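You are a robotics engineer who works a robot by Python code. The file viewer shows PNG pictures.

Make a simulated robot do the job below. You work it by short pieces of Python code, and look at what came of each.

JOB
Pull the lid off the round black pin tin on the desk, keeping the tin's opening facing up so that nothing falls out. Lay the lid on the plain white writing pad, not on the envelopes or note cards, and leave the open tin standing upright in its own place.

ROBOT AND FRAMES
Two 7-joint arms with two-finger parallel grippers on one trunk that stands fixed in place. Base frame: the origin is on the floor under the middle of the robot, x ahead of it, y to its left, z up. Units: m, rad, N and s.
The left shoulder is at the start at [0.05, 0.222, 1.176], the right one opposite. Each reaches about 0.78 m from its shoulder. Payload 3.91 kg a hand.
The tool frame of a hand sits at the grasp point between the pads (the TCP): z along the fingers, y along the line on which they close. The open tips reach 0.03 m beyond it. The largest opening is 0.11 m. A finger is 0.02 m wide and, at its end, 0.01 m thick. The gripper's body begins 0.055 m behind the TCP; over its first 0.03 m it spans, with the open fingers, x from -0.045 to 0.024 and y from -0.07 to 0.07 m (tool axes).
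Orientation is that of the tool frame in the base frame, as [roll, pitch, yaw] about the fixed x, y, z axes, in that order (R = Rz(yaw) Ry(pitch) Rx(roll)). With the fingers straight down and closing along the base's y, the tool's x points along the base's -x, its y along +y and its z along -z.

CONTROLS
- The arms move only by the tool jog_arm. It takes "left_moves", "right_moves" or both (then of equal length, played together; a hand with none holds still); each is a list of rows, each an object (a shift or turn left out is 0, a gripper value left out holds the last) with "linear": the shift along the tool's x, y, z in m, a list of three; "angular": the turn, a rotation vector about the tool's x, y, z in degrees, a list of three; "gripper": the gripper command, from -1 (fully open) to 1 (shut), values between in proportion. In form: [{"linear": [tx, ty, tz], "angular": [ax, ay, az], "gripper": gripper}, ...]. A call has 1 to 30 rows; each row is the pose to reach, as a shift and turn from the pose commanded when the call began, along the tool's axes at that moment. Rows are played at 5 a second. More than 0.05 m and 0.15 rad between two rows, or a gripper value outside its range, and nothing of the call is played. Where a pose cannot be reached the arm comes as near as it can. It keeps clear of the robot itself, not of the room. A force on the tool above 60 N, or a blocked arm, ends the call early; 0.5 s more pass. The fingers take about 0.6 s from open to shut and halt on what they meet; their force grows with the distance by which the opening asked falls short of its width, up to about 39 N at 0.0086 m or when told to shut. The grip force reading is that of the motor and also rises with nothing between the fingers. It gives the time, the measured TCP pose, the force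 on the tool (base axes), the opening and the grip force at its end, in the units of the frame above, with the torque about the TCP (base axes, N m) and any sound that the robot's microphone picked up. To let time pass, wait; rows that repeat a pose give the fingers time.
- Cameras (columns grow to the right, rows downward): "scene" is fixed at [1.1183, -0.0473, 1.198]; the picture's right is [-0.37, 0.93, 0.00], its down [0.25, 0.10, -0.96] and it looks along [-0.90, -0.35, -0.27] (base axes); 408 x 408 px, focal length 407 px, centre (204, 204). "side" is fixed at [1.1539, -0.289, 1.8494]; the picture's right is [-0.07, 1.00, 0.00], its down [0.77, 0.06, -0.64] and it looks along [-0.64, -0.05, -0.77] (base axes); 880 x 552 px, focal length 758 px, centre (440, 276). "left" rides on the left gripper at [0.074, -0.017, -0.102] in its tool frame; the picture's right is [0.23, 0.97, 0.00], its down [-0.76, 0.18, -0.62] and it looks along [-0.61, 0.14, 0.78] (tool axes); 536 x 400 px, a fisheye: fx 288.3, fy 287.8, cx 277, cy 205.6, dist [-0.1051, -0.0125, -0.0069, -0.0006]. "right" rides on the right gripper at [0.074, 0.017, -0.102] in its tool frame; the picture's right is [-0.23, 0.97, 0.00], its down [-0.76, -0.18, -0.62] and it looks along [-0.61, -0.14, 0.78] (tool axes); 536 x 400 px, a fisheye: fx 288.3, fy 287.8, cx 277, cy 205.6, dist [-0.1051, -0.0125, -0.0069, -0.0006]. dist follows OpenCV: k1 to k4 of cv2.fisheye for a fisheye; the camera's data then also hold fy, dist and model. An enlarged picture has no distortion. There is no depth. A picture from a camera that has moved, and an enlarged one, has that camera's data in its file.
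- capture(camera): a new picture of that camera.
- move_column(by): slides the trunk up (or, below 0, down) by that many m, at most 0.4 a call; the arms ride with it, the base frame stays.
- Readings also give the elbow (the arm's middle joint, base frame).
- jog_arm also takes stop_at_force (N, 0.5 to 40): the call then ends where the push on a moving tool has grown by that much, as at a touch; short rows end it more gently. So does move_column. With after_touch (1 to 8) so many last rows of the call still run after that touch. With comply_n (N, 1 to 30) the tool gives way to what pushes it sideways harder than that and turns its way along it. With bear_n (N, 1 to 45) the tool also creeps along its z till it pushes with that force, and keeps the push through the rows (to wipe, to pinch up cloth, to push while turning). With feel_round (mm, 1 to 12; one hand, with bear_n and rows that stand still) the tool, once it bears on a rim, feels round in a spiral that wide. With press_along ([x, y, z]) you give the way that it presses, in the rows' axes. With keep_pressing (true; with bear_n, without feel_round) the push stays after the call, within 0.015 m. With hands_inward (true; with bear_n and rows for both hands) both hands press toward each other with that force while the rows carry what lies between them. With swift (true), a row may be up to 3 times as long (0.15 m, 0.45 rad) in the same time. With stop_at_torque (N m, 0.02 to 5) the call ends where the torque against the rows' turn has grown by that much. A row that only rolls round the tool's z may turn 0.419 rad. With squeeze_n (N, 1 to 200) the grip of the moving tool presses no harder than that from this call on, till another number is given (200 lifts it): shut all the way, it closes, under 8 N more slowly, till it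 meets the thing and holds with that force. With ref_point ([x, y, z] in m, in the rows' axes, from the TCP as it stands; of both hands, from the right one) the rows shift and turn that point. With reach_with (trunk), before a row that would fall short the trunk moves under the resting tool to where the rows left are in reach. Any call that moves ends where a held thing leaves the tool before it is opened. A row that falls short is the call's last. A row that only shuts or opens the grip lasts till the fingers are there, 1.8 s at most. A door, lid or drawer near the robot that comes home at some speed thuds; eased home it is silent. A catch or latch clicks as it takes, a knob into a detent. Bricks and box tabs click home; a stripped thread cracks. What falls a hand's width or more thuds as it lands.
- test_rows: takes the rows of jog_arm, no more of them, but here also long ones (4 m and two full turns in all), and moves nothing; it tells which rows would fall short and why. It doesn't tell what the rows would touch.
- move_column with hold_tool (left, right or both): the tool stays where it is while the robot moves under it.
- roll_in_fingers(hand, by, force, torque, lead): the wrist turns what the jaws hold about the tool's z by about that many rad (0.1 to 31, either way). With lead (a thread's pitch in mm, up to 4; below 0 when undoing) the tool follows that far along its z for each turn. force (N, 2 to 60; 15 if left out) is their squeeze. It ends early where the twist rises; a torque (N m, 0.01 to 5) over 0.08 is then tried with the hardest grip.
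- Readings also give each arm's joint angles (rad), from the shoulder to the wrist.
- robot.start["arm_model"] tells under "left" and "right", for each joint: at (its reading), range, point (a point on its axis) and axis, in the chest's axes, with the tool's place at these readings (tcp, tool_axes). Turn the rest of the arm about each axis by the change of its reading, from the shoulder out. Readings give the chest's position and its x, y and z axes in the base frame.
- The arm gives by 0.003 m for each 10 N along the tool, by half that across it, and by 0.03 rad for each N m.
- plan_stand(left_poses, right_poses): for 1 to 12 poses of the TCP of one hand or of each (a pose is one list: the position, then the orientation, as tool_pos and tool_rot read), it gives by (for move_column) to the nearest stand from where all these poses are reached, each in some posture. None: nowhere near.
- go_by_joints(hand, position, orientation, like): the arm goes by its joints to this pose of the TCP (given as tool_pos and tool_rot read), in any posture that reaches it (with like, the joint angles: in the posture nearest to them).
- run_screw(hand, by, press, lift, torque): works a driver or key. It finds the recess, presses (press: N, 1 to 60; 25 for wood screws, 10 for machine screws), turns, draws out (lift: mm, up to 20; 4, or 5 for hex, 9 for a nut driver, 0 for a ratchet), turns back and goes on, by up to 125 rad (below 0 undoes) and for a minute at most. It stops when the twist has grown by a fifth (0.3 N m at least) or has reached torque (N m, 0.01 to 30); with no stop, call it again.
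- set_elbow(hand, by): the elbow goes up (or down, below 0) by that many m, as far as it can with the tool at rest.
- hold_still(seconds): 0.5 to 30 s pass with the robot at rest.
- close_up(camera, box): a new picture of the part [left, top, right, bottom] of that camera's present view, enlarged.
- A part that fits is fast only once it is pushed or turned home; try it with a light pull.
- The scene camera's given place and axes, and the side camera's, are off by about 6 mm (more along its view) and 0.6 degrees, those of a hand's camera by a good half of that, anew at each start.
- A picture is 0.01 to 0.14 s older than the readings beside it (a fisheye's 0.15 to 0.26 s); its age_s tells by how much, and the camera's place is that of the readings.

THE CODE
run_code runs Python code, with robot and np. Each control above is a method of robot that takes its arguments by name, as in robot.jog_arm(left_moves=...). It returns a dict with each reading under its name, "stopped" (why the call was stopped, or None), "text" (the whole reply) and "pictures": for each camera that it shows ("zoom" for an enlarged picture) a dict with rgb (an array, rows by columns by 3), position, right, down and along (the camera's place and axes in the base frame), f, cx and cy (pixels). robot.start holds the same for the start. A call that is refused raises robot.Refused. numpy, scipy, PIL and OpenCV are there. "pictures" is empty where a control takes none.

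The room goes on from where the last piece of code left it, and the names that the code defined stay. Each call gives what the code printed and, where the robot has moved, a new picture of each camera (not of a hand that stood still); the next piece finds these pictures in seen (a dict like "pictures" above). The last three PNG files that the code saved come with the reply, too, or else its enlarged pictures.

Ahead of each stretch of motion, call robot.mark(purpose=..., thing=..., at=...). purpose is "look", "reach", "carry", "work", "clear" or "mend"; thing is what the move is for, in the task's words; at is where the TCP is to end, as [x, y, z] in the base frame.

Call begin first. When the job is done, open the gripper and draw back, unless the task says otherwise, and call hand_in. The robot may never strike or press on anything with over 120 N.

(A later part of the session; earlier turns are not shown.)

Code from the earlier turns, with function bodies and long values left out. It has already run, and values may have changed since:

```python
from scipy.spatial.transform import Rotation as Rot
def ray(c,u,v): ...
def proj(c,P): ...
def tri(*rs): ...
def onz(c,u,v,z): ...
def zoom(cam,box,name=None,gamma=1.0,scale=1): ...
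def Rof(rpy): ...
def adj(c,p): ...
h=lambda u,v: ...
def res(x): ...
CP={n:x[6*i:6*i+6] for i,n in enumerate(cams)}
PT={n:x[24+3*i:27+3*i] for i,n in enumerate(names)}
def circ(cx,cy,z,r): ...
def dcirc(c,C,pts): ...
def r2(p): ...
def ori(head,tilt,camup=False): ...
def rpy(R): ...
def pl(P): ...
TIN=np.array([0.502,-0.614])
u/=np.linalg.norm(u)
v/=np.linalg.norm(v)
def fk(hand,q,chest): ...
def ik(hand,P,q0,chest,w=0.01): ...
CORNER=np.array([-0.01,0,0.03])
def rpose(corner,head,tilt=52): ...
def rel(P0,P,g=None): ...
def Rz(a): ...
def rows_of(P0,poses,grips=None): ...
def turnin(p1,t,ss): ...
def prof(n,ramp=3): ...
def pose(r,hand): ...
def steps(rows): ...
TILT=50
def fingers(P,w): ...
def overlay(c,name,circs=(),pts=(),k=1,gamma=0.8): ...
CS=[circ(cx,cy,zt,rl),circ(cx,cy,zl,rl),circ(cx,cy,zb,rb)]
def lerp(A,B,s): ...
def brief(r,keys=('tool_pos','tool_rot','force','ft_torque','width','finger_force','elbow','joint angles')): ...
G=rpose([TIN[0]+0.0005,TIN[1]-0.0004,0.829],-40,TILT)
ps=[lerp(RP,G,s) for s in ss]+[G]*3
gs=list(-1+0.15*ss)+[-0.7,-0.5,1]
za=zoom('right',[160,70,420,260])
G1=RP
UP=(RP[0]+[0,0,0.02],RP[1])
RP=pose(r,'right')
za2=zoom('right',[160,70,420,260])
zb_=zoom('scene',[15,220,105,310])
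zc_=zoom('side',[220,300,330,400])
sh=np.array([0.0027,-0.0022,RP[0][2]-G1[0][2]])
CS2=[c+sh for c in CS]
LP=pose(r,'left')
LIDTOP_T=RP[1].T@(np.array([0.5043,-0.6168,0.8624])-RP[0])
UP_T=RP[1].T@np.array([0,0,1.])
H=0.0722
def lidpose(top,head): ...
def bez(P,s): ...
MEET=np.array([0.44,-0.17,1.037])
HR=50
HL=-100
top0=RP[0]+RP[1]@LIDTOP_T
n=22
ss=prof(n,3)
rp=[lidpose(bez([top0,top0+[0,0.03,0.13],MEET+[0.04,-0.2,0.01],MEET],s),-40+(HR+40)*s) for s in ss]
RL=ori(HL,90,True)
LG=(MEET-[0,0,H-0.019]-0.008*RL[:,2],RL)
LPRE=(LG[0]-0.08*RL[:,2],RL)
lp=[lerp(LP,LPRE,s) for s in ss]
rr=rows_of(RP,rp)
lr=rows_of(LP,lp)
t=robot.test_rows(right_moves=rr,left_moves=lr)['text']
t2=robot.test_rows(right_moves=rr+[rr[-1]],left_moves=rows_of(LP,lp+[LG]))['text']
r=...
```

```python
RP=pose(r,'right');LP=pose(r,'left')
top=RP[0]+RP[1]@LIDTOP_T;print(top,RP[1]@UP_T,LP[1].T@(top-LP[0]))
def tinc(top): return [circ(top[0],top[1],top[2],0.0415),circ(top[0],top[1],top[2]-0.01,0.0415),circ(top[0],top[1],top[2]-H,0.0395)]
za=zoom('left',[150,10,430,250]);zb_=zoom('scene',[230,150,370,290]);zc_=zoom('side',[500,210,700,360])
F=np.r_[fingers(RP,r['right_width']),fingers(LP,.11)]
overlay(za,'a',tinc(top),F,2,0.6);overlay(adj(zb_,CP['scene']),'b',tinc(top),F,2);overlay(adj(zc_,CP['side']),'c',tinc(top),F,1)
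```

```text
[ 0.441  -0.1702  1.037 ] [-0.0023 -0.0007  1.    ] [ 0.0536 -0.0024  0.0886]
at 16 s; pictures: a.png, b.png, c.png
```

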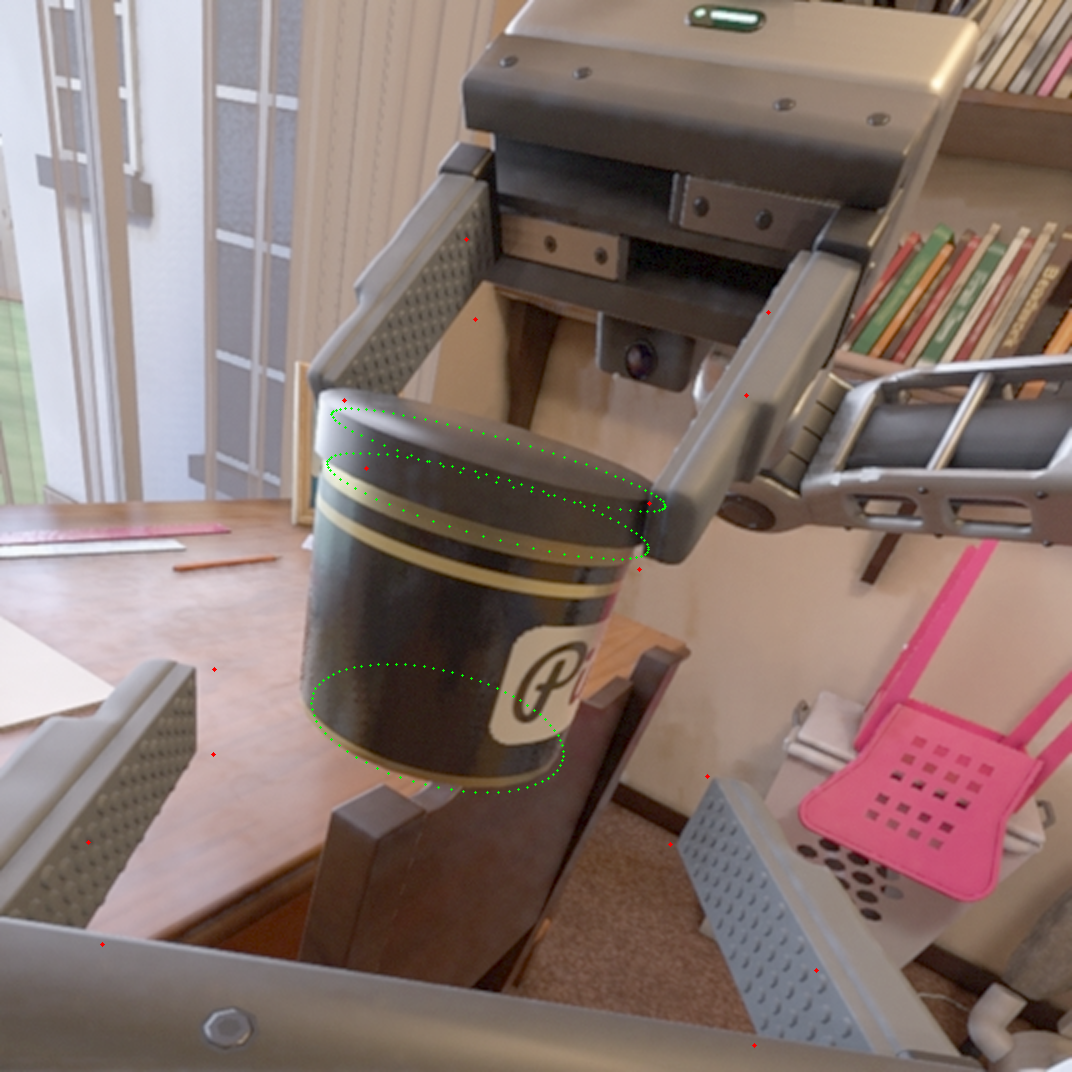

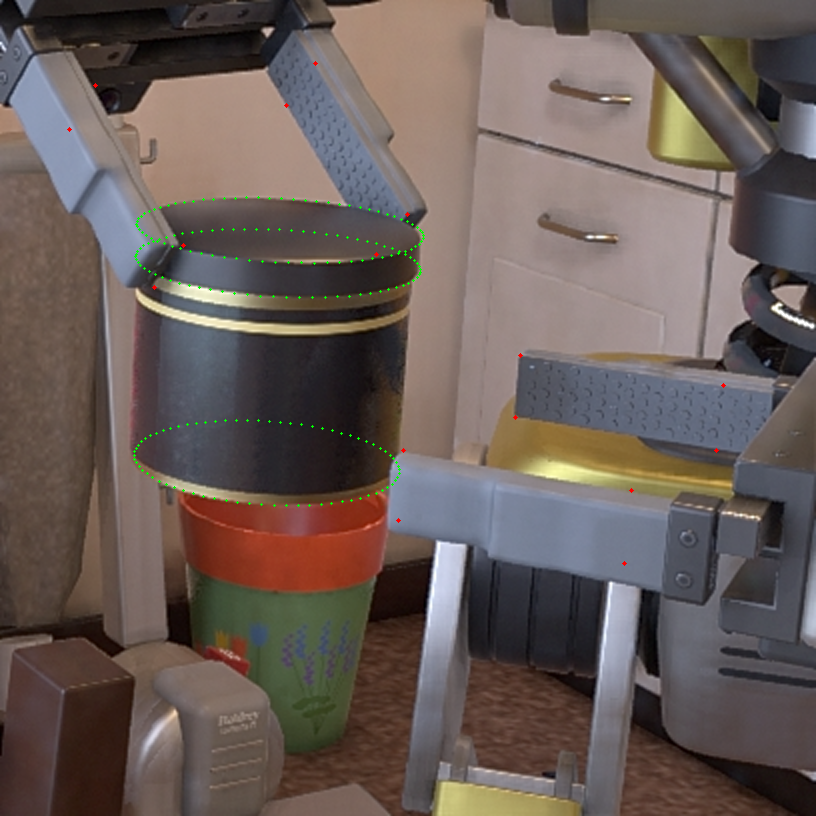

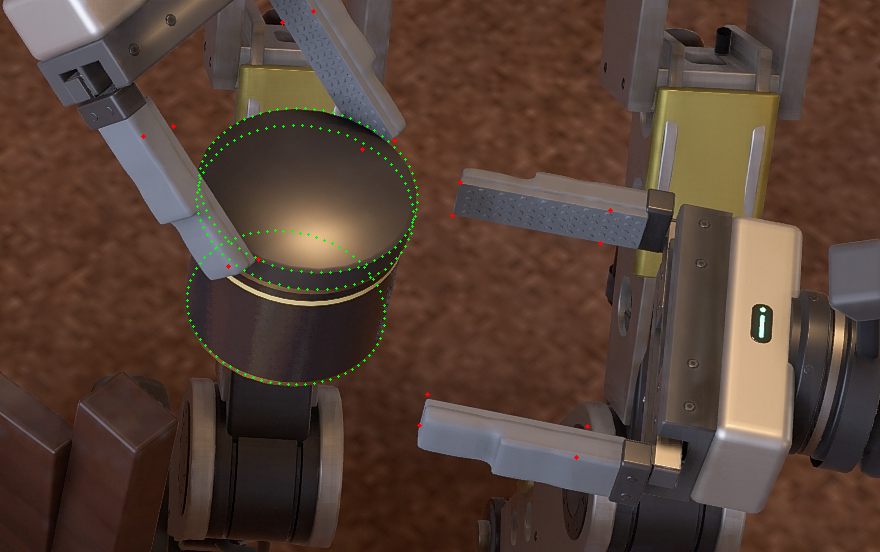

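```python
LG=(top-[0,0,H-0.0195]-0.008*RL[:,2],RL)
robot.mark(purpose='reach',thing='body of the pin tin',at=[float(a) for a in LG[0]])
ss=prof(7,2)
r=robot.jog_arm(left_moves=rows_of(LP,[lerp(LP,LG,s) for s in ss],list(-1+0.27*ss**2)));brief(r)
RP=pose(r,'right');LP=pose(r,'left');top=RP[0]+RP[1]@LIDTOP_T
e=LP[1].T@(top-[0,0,H-0.0195]-LP[0]);print('axis in left tool',e, 'up in left',LP[1].T@(RP[1]@UP_T))
if r['stopped'] is None and abs(e[1])<0.003:
    rows=[{'linear':[0,float(e[1]),0],'gripper':g} for g in(-0.58,-0.47,-0.38,-0.28,1)]
    r=robot.jog_arm(left_moves=rows);brief(r)
RP=pose(r,'right');LP=pose(r,'left');top=RP[0]+RP[1]@LIDTOP_T
zb_=zoom('scene',[220,160,340,280]);zc_=zoom('side',[490,210,670,350])
F=np.r_[fingers(RP,r['right_width']),fingers(LP,r['left_width'])]
overlay(adj(zb_,CP['scene']),'b',tinc(top),F,2);overlay(adj(zc_,CP['side']),'c',tinc(top),F,1)
```

```text
t 18.6 stopped None chest [0.0013, 0.0001, 1.1088]
right {'tool_pos': [0.4287, -0.1858, 1.0506], 'tool_rot': [-3.135, -0.872, 0.867], 'force': [-0.3, -0.3, -0.6], 'ft_torque': [0.05, 0.03, 0.02], 'width': 0.0828, 'finger_force': 38.0, 'elbow': [0.1671, -0.4843, 1.0377], 'joint angles': [0.894, 1.134, -0.529, 2.196, -1.593, 1.187, 0.047]}
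left {'tool_pos': [0.4425, -0.1621, 0.9839], 'tool_rot': [0.769, -1.567, 0.633], 'force': [0.1, 0.4, -0.2], 'ft_torque': [0.0, 0.03, 0.01], 'width': 0.0952, 'finger_force': 0.0, 'elbow': [0.3097, 0.2613, 0.9668], 'joint angles': [1.04, 0.19, -1.197, 1.333, -0.679, 0.735, -1.419]}
["left joints allow a turn about the tool's z of: [1.745, -5.411]"]
axis in left tool [ 0.0006 -0.0002  0.0083] up in left [1.     0.0048 0.0038]
t 20.2 stopped None chest [0.0013, 0.0001, 1.1088]
right {'tool_pos': [0.4286, -0.1858, 1.0506], 'tool_rot': [-3.133, -0.871, 0.865], 'force': [-0.9, -0.3, -1.8], 'ft_torque': [-0.02, 0.06, 0.0], 'width': 0.0828, 'finger_force': 37.8, 'elbow': [0.1671, -0.4843, 1.0377], 'joint angles': [0.895, 1.134, -0.529, 2.196, -1.592, 1.187, 0.047]}
left {'tool_pos': [0.4428, -0.1621, 0.9837], 'tool_rot': [0.721, -1.567, 0.679], 'force': [0.1, -0.4, 0.1], 'ft_torque': [0.01, 0.04, -0.01], 'width': 0.0772, 'finger_force': 37.4, 'elbow': [0.3097, 0.2613, 0.9668], 'joint angles': [1.038, 0.19, -1.197, 1.333, -0.679, 0.733, -1.419]}
["left joints allow a turn about the tool's z of: [1.745, -5.411]"]
at 20 s; pictures: scene, left, side, b.png, c.png
```

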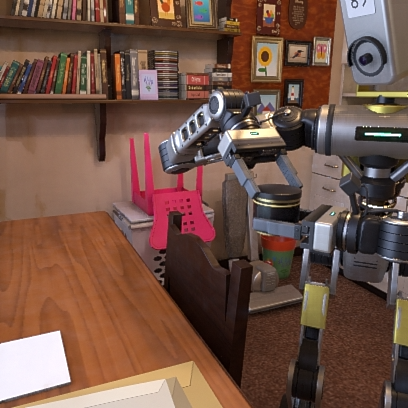

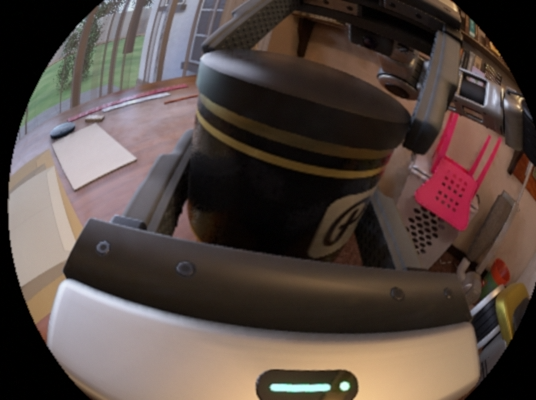

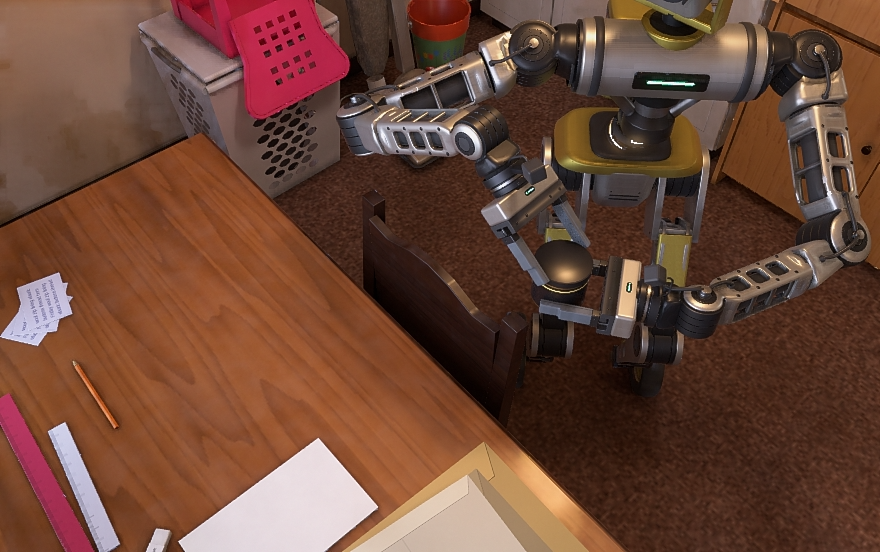

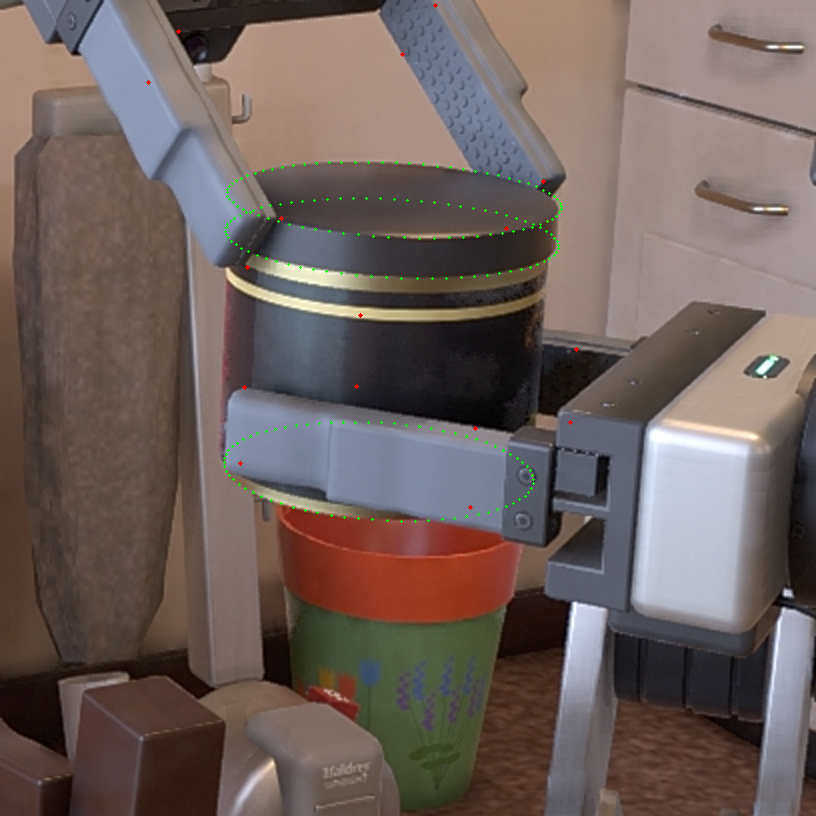

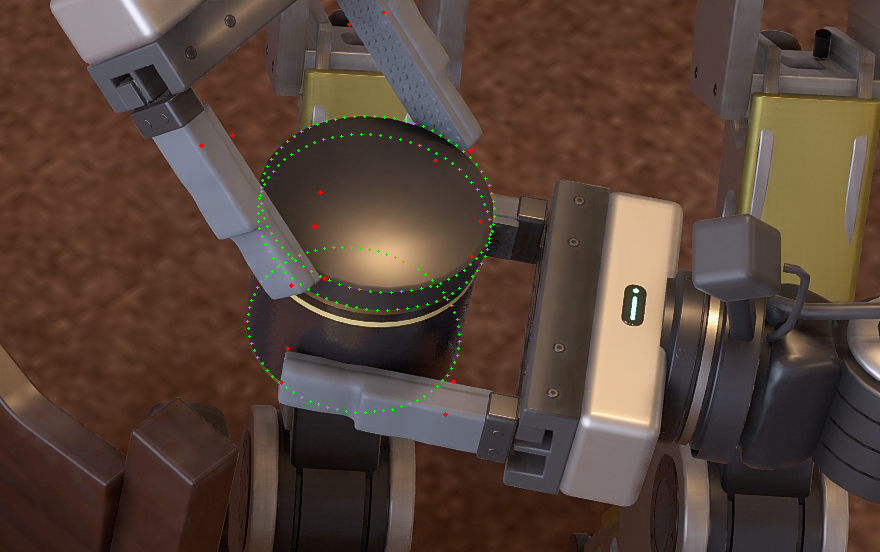

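```python
RP_meet=RP;LP_meet=LP;top_meet=top.copy()
ref_r=zoom('right',[160,70,420,260]);ref_l=zoom('left',[150,10,430,290])
UP=(RP[0]+[0,0,0.035],RP[1])
robot.mark(purpose='work',thing='lid of the pin tin',at=[float(a) for a in UP[0]])
zs=[0.002,0.005,0.008,0.011,0.014,0.018,0.022,0.027,0.032,0.035]
r=robot.jog_arm(right_moves=rows_of(RP,[(RP[0]+[0,0,z],RP[1]) for z in zs]),stop_at_force=32);brief(r)
RP=pose(r,'right');LP=pose(r,'left');top=RP[0]+RP[1]@LIDTOP_T
za=zoom('left',[150,0,430,280]);zb_=zoom('scene',[215,145,345,275]);zc_=zoom('side',[490,195,670,345])
F=np.r_[fingers(RP,r['right_width']),fingers(LP,r['left_width'])]
CC=tinc(top)[:2]+[circ(top_meet[0],top_meet[1],top_meet[2]-H,0.0395),circ(top_meet[0],top_meet[1],top_meet[2]-0.002,0.0395)]
overlay(za,'a',[],[],2,0.6);overlay(adj(zb_,CP['scene']),'b',CC,F,2);overlay(adj(zc_,CP['side']),'c',CC,F,1)
```

```text
t 22.6 stopped None chest [0.0013, 0.0001, 1.1088]
right {'tool_pos': [0.4292, -0.1855, 1.0853], 'tool_rot': [-3.132, -0.873, 0.868], 'force': [0.4, -0.4, 0.2], 'ft_torque': [-0.01, 0.01, 0.04], 'width': 0.0828, 'finger_force': 37.8, 'elbow': [0.1814, -0.4848, 1.0475], 'joint angles': [1.012, 1.091, -0.518, 2.159, -1.548, 1.288, 0.079]}
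left {'tool_pos': [0.4427, -0.1621, 0.9842], 'tool_rot': [0.779, -1.567, 0.62], 'force': [0.3, -0.2, -0.9], 'ft_torque': [0.01, 0.01, 0.02], 'width': 0.0772, 'finger_force': 37.6, 'elbow': [0.3097, 0.2613, 0.9668], 'joint angles': [1.04, 0.19, -1.197, 1.333, -0.681, 0.731, -1.417]}
["right joints allow a turn about the tool's z of: [2.793, -2.967]", 'heard: pop']
at 23 s; pictures: scene, right, left, side, a.png, b.png, c.png
```

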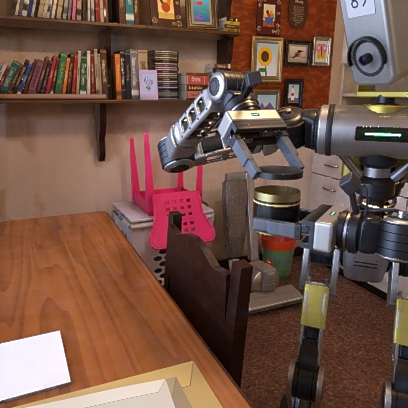

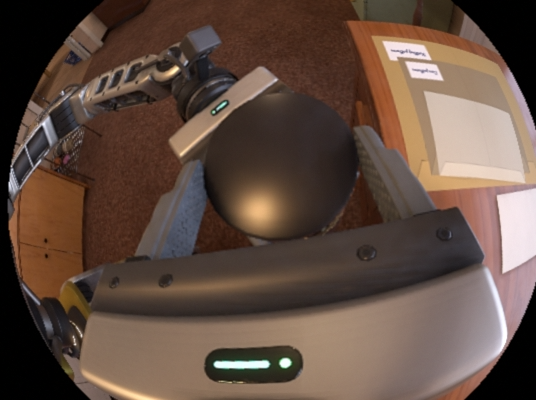

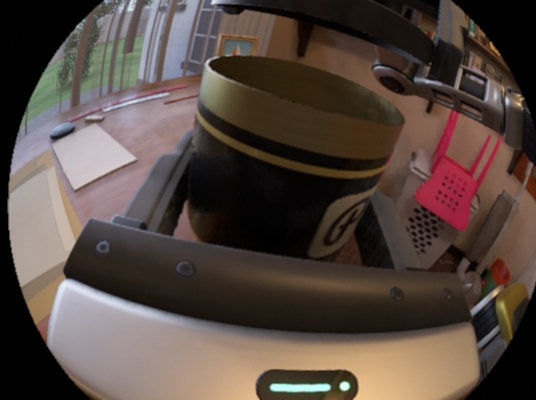

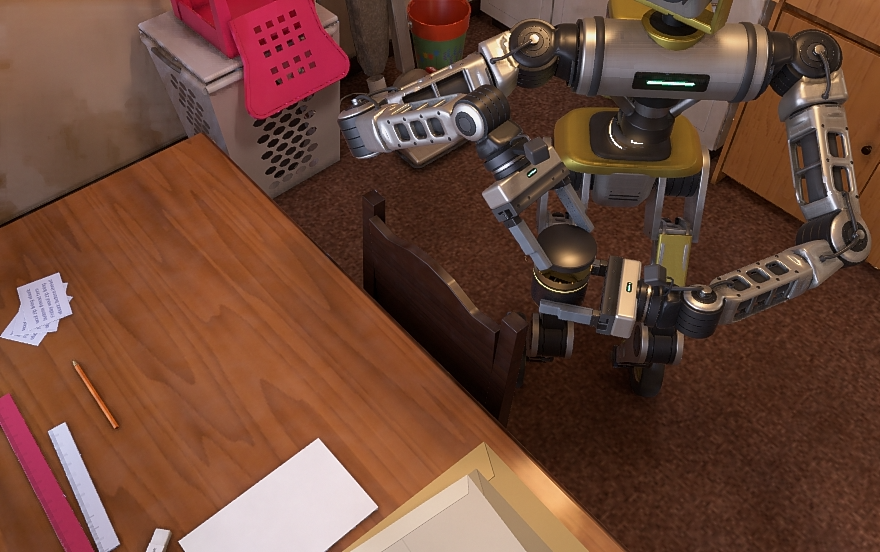

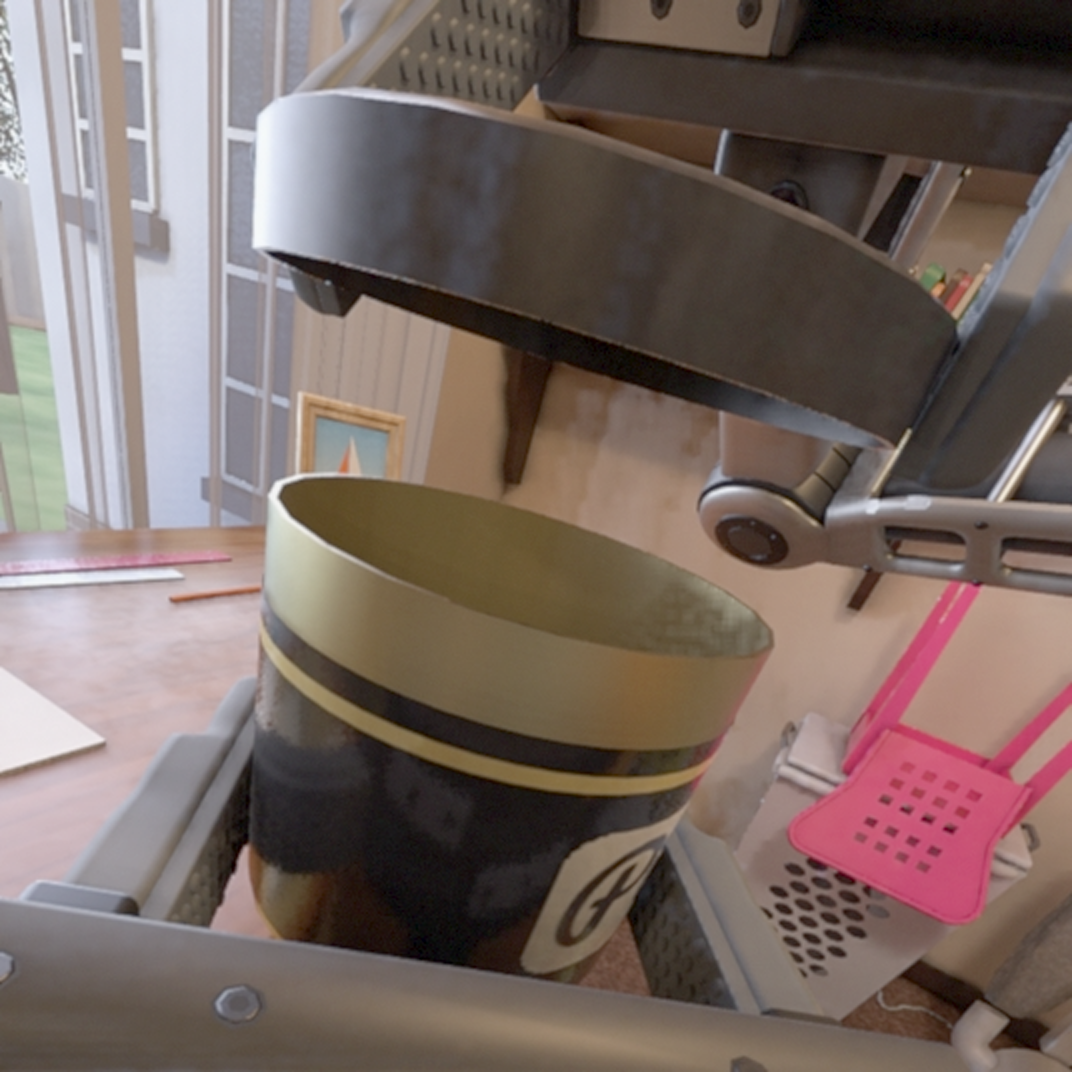

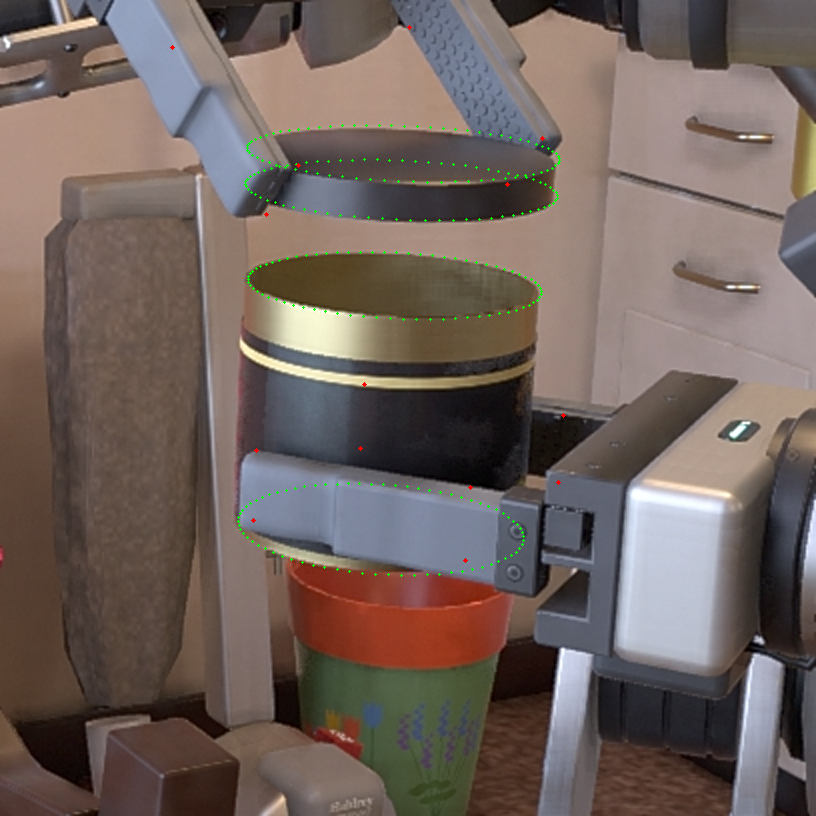

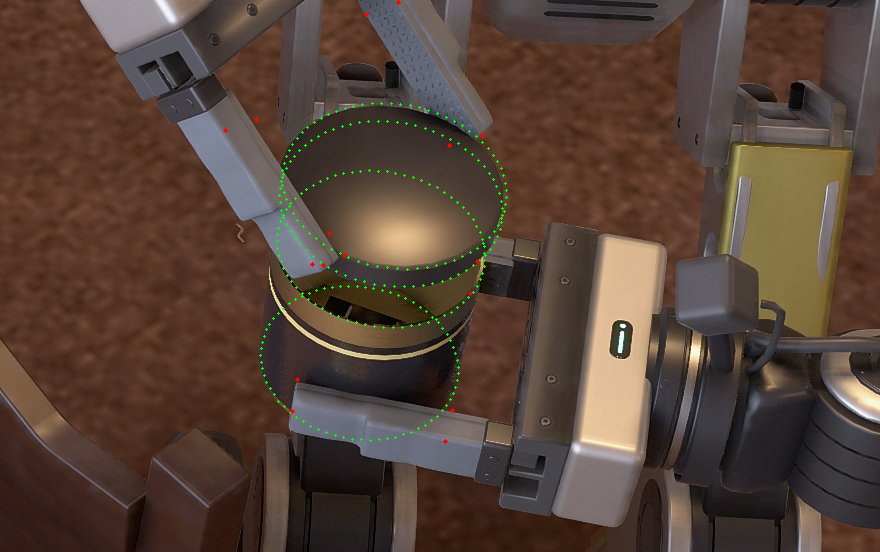

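```python
PADZ=0.7755
PADXY=PT['c1'][:2]+0.072*u+0.064*v;print(PADXY)
HOV=np.r_[PADXY,PADZ+0.0135+0.03]
top0=RP[0]+RP[1]@LIDTOP_T
n=20;ss=prof(n,3)
rp=[lidpose(bez([top0,top0+[0.04,-0.16,0.01],HOV+[-0.04,0.03,0.15],HOV],s),HR+(-22-HR)*min(1,1-(1-s)**1.4)) for s in ss]
rr=rows_of(RP,rp);print(steps(rr))
END=lidpose(HOV-[0,0,0.036],-22)
t=robot.test_rows(right_moves=rows_of(RP,rp+[END]))['text'];print(t)
# clearance of the links over the chair's top line
ch=np.array(r['chest position']);q=np.array(r['right_joint angles'])
chair=np.array([PT['fp_b']+[-0.01,0,0]+(PT['np_b']-PT['fp_b'])*s for s in np.linspace(0,1,30)])
def segd(a,b,P):
    t=np.clip((P-a)@(b-a)/((b-a)@(b-a)),0,1);return np.linalg.norm(a+t[:,None]*(b-a)-P,axis=1).min()
for P in (rp+[END])[::2]:
    q,e=ik('right',P,q,ch);p,_,pts=fk('right',q,ch)
    print(P[0],round(e,4),'elbow',pts[3],[round(segd(a,b,chair),3) for a,b in((pts[1],pts[3]),(pts[3],pts[5]),(pts[5],p))])
if t.startswith('every'):
    robot.mark(purpose='carry',thing='lid, to the white writing pad',at=[float(a) for a in END[0]])
    r=robot.jog_arm(right_moves=rr);brief(r);print(rp[-1][0],rpy(rp[-1][1]))
    RP=pose(r,'right');LP=pose(r,'left');top=RP[0]+RP[1]@LIDTOP_T;print(top)
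    za=zoom('side',[500,240,620,340],'a',0.6);zb_=zoom('scene',[0,180,230,410],'b',0.8,2);zc_=zoom('right',[110,0,470,280],'c',1,2)
```

```text
[ 0.7017 -0.5155]
(np.float64(0.03246020213258407), np.float64(0.0984299580510986))
every row is in reach
[ 0.4306 -0.1921  1.0857] 0.0 elbow [ 0.1789 -0.4849  1.0482] [np.float64(0.161), np.float64(0.161), np.float64(0.2)]
[ 0.4406 -0.2255  1.0851] 0.0 elbow [ 0.1573 -0.496   1.0568] [np.float64(0.174), np.float64(0.174), np.float64(0.195)]
[ 0.4647 -0.2774  1.0766] 0.0 elbow [ 0.1344 -0.5054  1.0663] [np.float64(0.19), np.float64(0.19), np.float64(0.192)]
[ 0.4963 -0.3267  1.0593] 0.0 elbow [ 0.1298 -0.5066  1.0651] [np.float64(0.191), np.float64(0.191), np.float64(0.198)]
[ 0.5328 -0.3724  1.0341] 0.0 elbow [ 0.1404 -0.5014  1.0536] [np.float64(0.176), np.float64(0.176), np.float64(0.216)]
[ 0.5711 -0.4135  1.0019] 0.0 elbow [ 0.1608 -0.49    1.0364] [np.float64(0.153), np.float64(0.153), np.float64(0.238)]
[ 0.6086 -0.4489  0.9634] 0.0 elbow [ 0.1865 -0.4723  1.0186] [np.float64(0.131), np.float64(0.131), np.float64(0.246)]
[ 0.6422 -0.4775  0.9195] 0.0 elbow [ 0.215  -0.4482  1.0036] [np.float64(0.116), np.float64(0.116), np.float64(0.241)]
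[ 0.6692 -0.4983  0.8711] 0.0 elbow [ 0.2452 -0.4176  0.9939] [np.float64(0.106), np.float64(0.105), np.float64(0.238)]
[ 0.6812 -0.507   0.8389] 0.0 elbow [ 0.2652 -0.3942  0.9921] [np.float64(0.104), np.float64(0.101), np.float64(0.238)]
[ 0.6831 -0.5083  0.7963] 0.0001 elbow [ 0.2811 -0.3691  0.9881] [np.float64(0.101), np.float64(0.09), np.float64(0.231)]
t 27.1 stopped None chest [0.0012, 0.0001, 1.1088]
right {'tool_pos': [0.6819, -0.5124, 0.8351], 'tool_rot': [3.127, -0.875, -0.38], 'force': [0.0, 0.6, -0.7], 'ft_torque': [-0.01, 0.01, 0.0], 'width': 0.0828, 'finger_force': 37.9, 'elbow': [0.2699, -0.3864, 0.9939], 'joint angles': [1.025, 0.632, -0.703, 0.613, -2.501, 0.642, 0.344]}
left {'tool_pos': [0.4426, -0.1621, 0.9842], 'tool_rot': [0.754, -1.567, 0.644], 'force': [0.4, 0.3, -0.6], 'ft_torque': [-0.01, -0.02, -0.01], 'width': 0.0772, 'finger_force': 37.4, 'elbow': [0.3097, 0.2613, 0.9668], 'joint angles': [1.04, 0.19, -1.197, 1.333, -0.681, 0.731, -1.417]}
["right joints allow a turn about the tool's z of: [2.793, -3.665]"]
[ 0.6831 -0.5083  0.8323] [ 3.1416 -0.8727 -0.384 ]
[ 0.7004 -0.5199  0.8218]
Traceback (most recent call last):
  File "code19", line 23, in <module>
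    za=zoom('side',[500,240,620,340],'a',0.6);zb_=zoom('scene',[0,180,230,410],'b',0.8,2);zc_=zoom('right',[110,0,470,280],'c',1,2)
                                                  ~~~~^^^^^^^^^^^^^^^^^^^^^^^^^^^^^^^^^^^
  File "code4", line 3, in zoom
    z=robot.close_up(camera=cam,box=box)['pictures']['zoom']
      ~~~~~~~~~~~~~~^^^^^^^^^^^^^^^^^^^^
Refused: 410 is not a number from 0 to 408
at 27 s; pictures: scene, right, side, a.png
```

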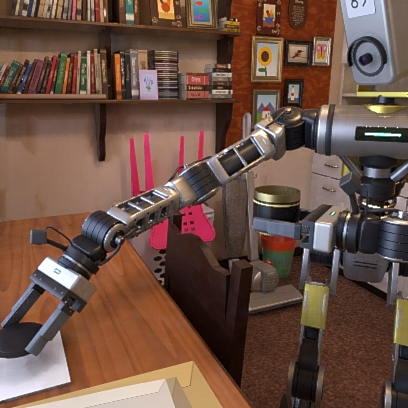

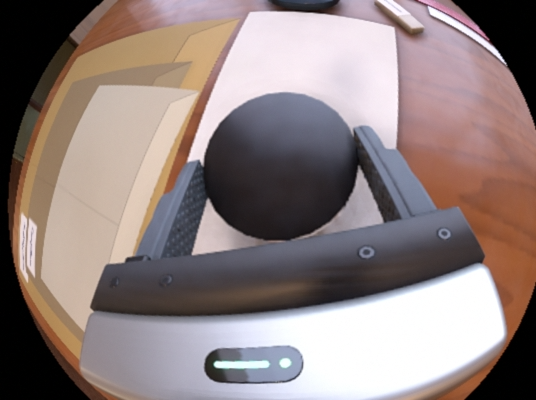

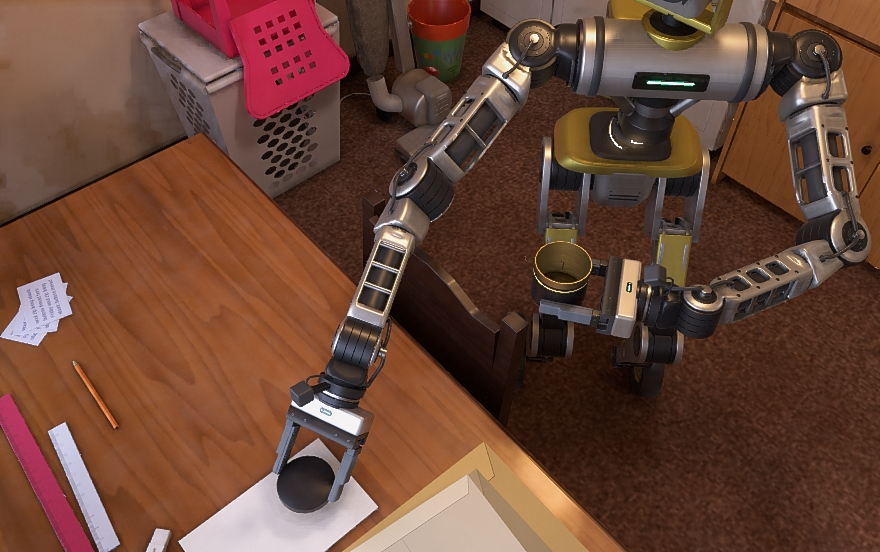

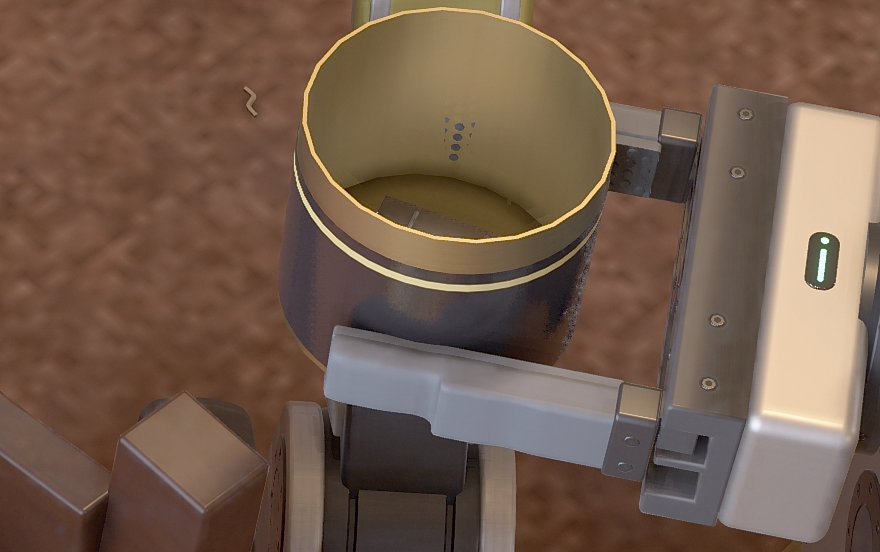

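```python
RP=pose(r,'right')
Rn=ori(-22,TILT,True)
d=np.array([0.0005,0.003,0])
zs=[0.005,0.010,0.015,0.020,0.024,0.027,0.029,0.031,0.0325,0.034,0.0355,0.037,0.0385]
ps=[]
for z in zs:
    s=min(1,z/0.024);ps.append((RP[0]+s*d-[0,0,z],RP[1]))
robot.mark(purpose='carry',thing='lid, onto the white writing pad',at=[float(a) for a in RP[0]+d-[0,0,0.033]])
r=robot.jog_arm(right_moves=rows_of(RP,ps),stop_at_force=3);brief(r)
RP=pose(r,'right');top=RP[0]+RP[1]@LIDTOP_T;print(top,RP[0]+RP[1]@CORNER)
zb_=zoom('scene',[0,308,100,408],'b',0.8,2);zc_=zoom('side',[230,420,400,552],'c',0.8)
```

```text
t 30.0 stopped stopped in row 12 (right hand): the force on the tool changed by as much as was asked; the commanded pose now lies on the row's line, as far along as the tool got chest [0.0012, 0.0001, 1.1087]
right {'tool_pos': [0.6831, -0.5076, 0.8012], 'tool_rot': [3.137, -0.878, -0.384], 'force': [-1.0, -0.3, 1.3], 'ft_torque': [0.02, -0.03, 0.03], 'width': 0.0828, 'finger_force': 38.1, 'elbow': [0.2749, -0.3723, 0.9891], 'joint angles': [1.021, 0.569, -0.71, 0.478, -2.485, 0.532, 0.305]}
left {'tool_pos': [0.4425, -0.1621, 0.9842], 'tool_rot': [0.763, -1.568, 0.637], 'force': [0.7, 0.1, -0.7], 'ft_torque': [-0.03, -0.02, -0.03], 'width': 0.0772, 'finger_force': 37.8, 'elbow': [0.3097, 0.2613, 0.9668], 'joint angles': [1.04, 0.19, -1.197, 1.333, -0.681, 0.731, -1.417]}
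["right joints allow a turn about the tool's z of: [2.967, -3.491]", "stopped in row 12 (right hand): the force on the tool changed by as much as was asked; the commanded pose now lies on the row's line, as far along as the tool got"]
[ 0.7017 -0.5149  0.788 ] [ 0.6985 -0.514   0.7743]
at 30 s; pictures: scene, right, side, b.png, c.png
```

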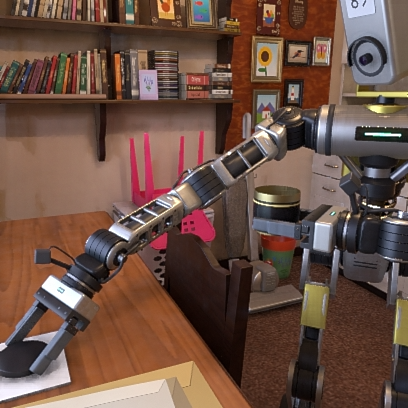

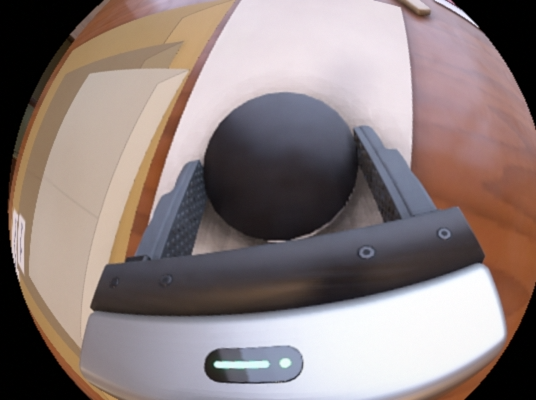

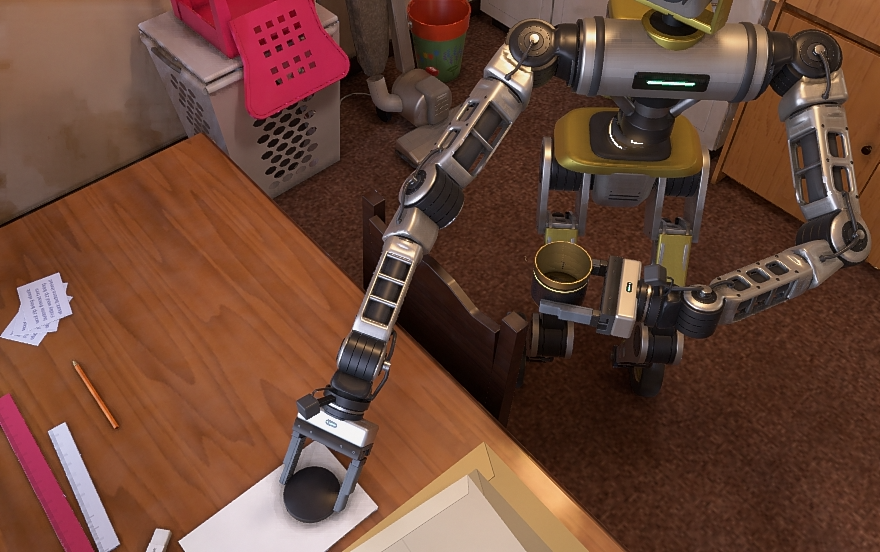

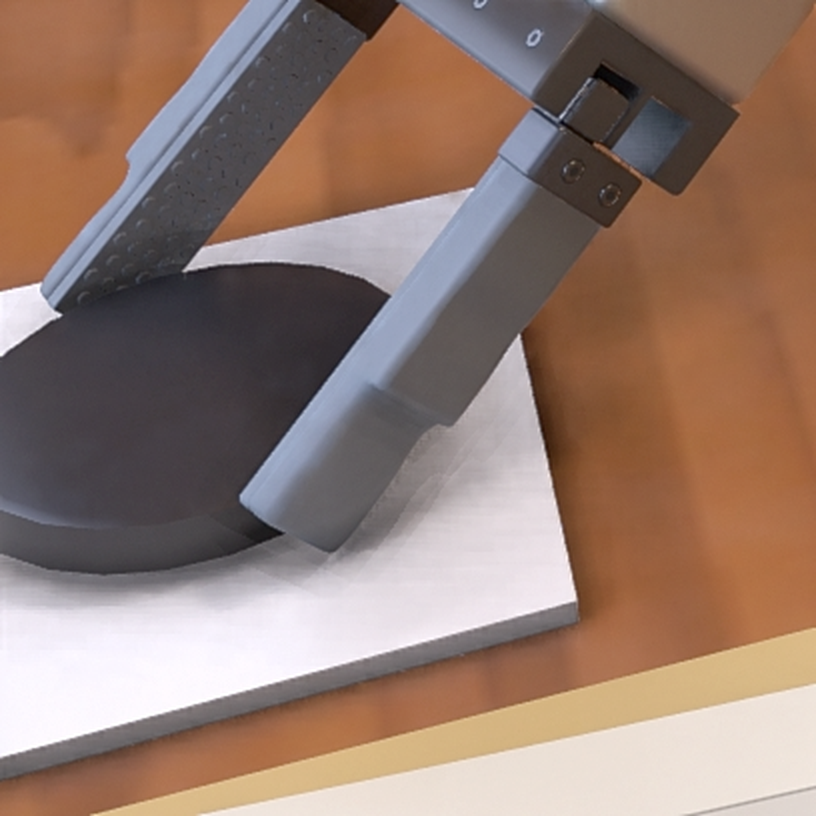

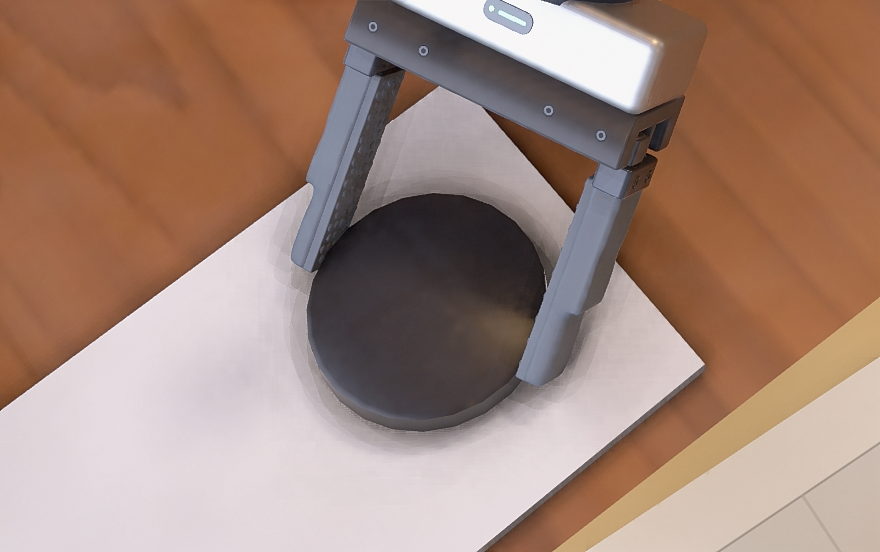

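```python
CL=(RP[0]+[-0.012,0.005,0.045],RP[1])
robot.mark(purpose='clear',thing='lid on the writing pad',at=[float(a) for a in CL[0]])
ps=[(RP[0]+[0,0,0.0006],RP[1])]*2+[(RP[0]+[0,0,0.003],RP[1])]+[lerp(RP,CL,s) for s in(0.3,0.65,1)]
r=robot.jog_arm(right_moves=rows_of(RP,ps,[-0.65,-0.85,-1,-1,-1,-1]));brief(r)
RP=pose(r,'right');LP=pose(r,'left')
AX_L=LP_meet[1].T@(top_meet-[0,0,H]-LP_meet[0]);base=LP[0]+LP[1]@AX_L;print('tin bottom centre',base)
fR=np.array([np.cos(np.radians(HR)),np.sin(np.radians(HR)),0])
G2=rpose(base+[0,0,0.0435]+0.002*fR,HR,TILT)
zt_=G2[1][:,2]
n=22;ss=prof(n,3)
ctrl=[RP[0],RP[0]+[-0.05,0.04,0.17],G2[0]-0.13*zt_+[0.05,-0.06,0.02],G2[0]-0.09*zt_,G2[0]]
rp=[(bez(ctrl,s),ori(-22+(HR+22)*min(1,(s/0.85))**1.2,TILT,True)) for s in ss]
for P in rp[10:]:
    # clearance of both fingers from the tin's wall
    pts=np.array([P[0]+P[1]@[x_,sg*0.055,z_] for sg in(-1,1) for x_ in(-.01,.01) for z_ in np.linspace(-.05,.03,9)])
    dr=np.maximum(np.linalg.norm(pts[:,:2]-base[:2],axis=1)-0.04,0);dz_=np.maximum(pts[:,2]-base[2]-0.071,0)
    print(P[0],round(np.hypot(dr,dz_).min(),4))
rr=rows_of(RP,rp);print(steps(rr));t=robot.test_rows(right_moves=rr)['text'];print(t)
```

```text
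t 32.0 stopped None chest [0.0011, 0.0002, 1.1088]
right {'tool_pos': [0.6708, -0.5026, 0.8465], 'tool_rot': [3.134, -0.879, -0.382], 'force': [0.3, 0.8, 0.3], 'ft_torque': [0.04, 0.01, -0.02], 'width': 0.1099, 'finger_force': 0.1, 'elbow': [0.25, -0.4047, 0.9866], 'joint angles': [0.958, 0.705, -0.703, 0.817, -2.546, 0.728, 0.464]}
left {'tool_pos': [0.4426, -0.162, 0.9843], 'tool_rot': [0.712, -1.567, 0.689], 'force': [0.1, -0.8, -0.6], 'ft_torque': [0.02, 0.01, -0.05], 'width': 0.0772, 'finger_force': 37.4, 'elbow': [0.3097, 0.2613, 0.9668], 'joint angles': [1.04, 0.19, -1.197, 1.333, -0.681, 0.733, -1.417]}
["right joints allow a turn about the tool's z of: [2.793, -3.84]"]
tin bottom centre [ 0.441  -0.1702  0.9656]
[ 0.4775 -0.3361  1.0726] 0.0752
[ 0.4601 -0.3158  1.0801] 0.0522
[ 0.4453 -0.2962  1.0843] 0.036
[ 0.4333 -0.2774  1.0854] 0.027
[ 0.4244 -0.2595  1.0837] 0.0225
[ 0.4186 -0.2427  1.0793] 0.0189
[ 0.4161 -0.2271  1.0726] 0.0165
[ 0.4168 -0.2126  1.0639] 0.0159
[ 0.4206 -0.1993  1.0536] 0.0134
[ 0.4253 -0.19    1.045 ] 0.0144
[ 0.4294 -0.1842  1.0391] 0.0149
[ 0.4316 -0.1814  1.0361] 0.015
(np.float64(0.03968346125579733), np.float64(0.09200063815937243))
every row is in reach
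at 32 s; pictures: scene, right, left, side
```

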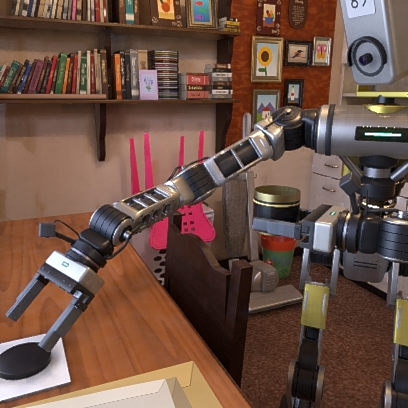

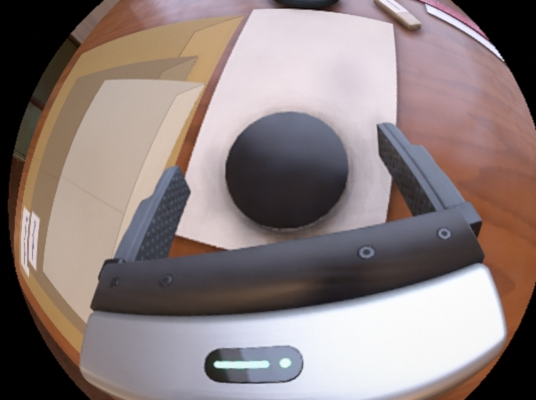

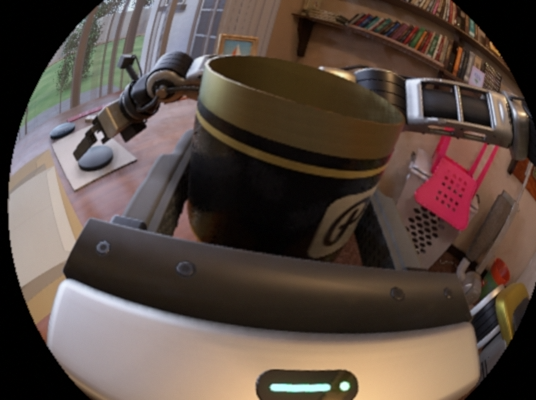

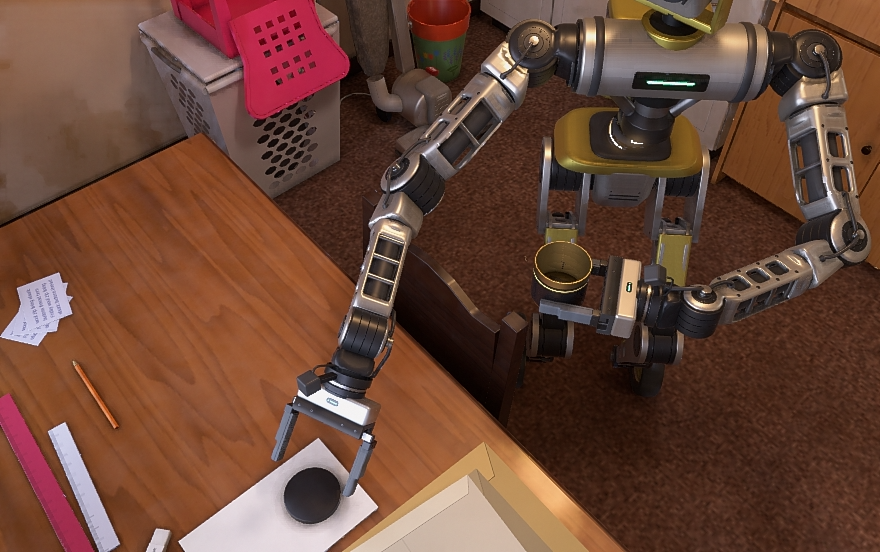

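```python
def chairclear(ps,r):
    ch=np.array(r['chest position']);q=np.array(r['right_joint angles']);out=[]
    for P in ps:
        q,e=ik('right',P,q,ch);p,_,pts=fk('right',q,ch)
        out.append(min(segd(a,b,chair) for a,b in((pts[1],pts[3]),(pts[3],pts[5]),(pts[5],p))))
    return np.array(out)
cc=chairclear(rp,r);print(cc)
if cc.min()>0.09:
    robot.mark(purpose='reach',thing='open pin tin',at=[float(a) for a in G2[0]])
    r=robot.jog_arm(right_moves=rr);brief(r);print(G2[0],rpy(G2[1]))
    RP=pose(r,'right');LP=pose(r,'left');base=LP[0]+LP[1]@AX_L
    print('axis at corner height, in right tool',RP[1].T@(base+[0,0,0.0435]-RP[0]))
    za=zoom('right',[160,60,420,260]);zb_=zoom('scene',[215,155,335,275]);zc_=zoom('side',[490,205,670,345])
    F=np.r_[fingers(RP,r['right_width']),fingers(LP,r['left_width'])]
    CC=[circ(*base,0.0395),circ(base[0],base[1],base[2]+0.070,0.0395)]
    overlay(za,'a',CC,F,2,0.7);overlay(adj(zb_,CP['scene']),'b',CC,F,2);overlay(adj(zc_,CP['side']),'c',CC,F,1)
```

```text
[0.0978 0.1018 0.1078 0.1171 0.1281 0.1409 0.1562 0.1722 0.1877 0.2015 0.2064 0.2025 0.1997 0.197  0.1941 0.19   0.1845 0.1775 0.1689 0.1595 0.1531
 0.1499]
t 36.9 stopped None chest [0.0012, 0.0001, 1.1088]
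right {'tool_pos': [0.4309, -0.1796, 1.0375], 'tool_rot': [-3.138, -0.875, 0.868], 'force': [0.2, 0.1, -0.7], 'ft_torque': [0.01, -0.02, 0.0], 'width': 0.1099, 'finger_force': 0.1, 'elbow': [0.1641, -0.4862, 1.0297], 'joint angles': [0.85, 1.121, -0.532, 2.206, -1.642, 1.164, 0.051]}
left {'tool_pos': [0.4427, -0.1621, 0.9842], 'tool_rot': [0.771, -1.567, 0.633], 'force': [-0.5, 0.2, -1.0], 'ft_torque': [-0.01, 0.02, -0.05], 'width': 0.0772, 'finger_force': 37.5, 'elbow': [0.3097, 0.2613, 0.9668], 'joint angles': [1.04, 0.19, -1.197, 1.333, -0.681, 0.731, -1.417]}
["right joints allow a turn about the tool's z of: [2.967, -2.967]"]
[ 0.4316 -0.1814  1.0361] [ 3.1416 -0.8727  0.8727]
axis at corner height, in right tool [-0.0131  0.0019  0.0287]
at 37 s; pictures: scene, right, left, side, a.png, b.png, c.png
```

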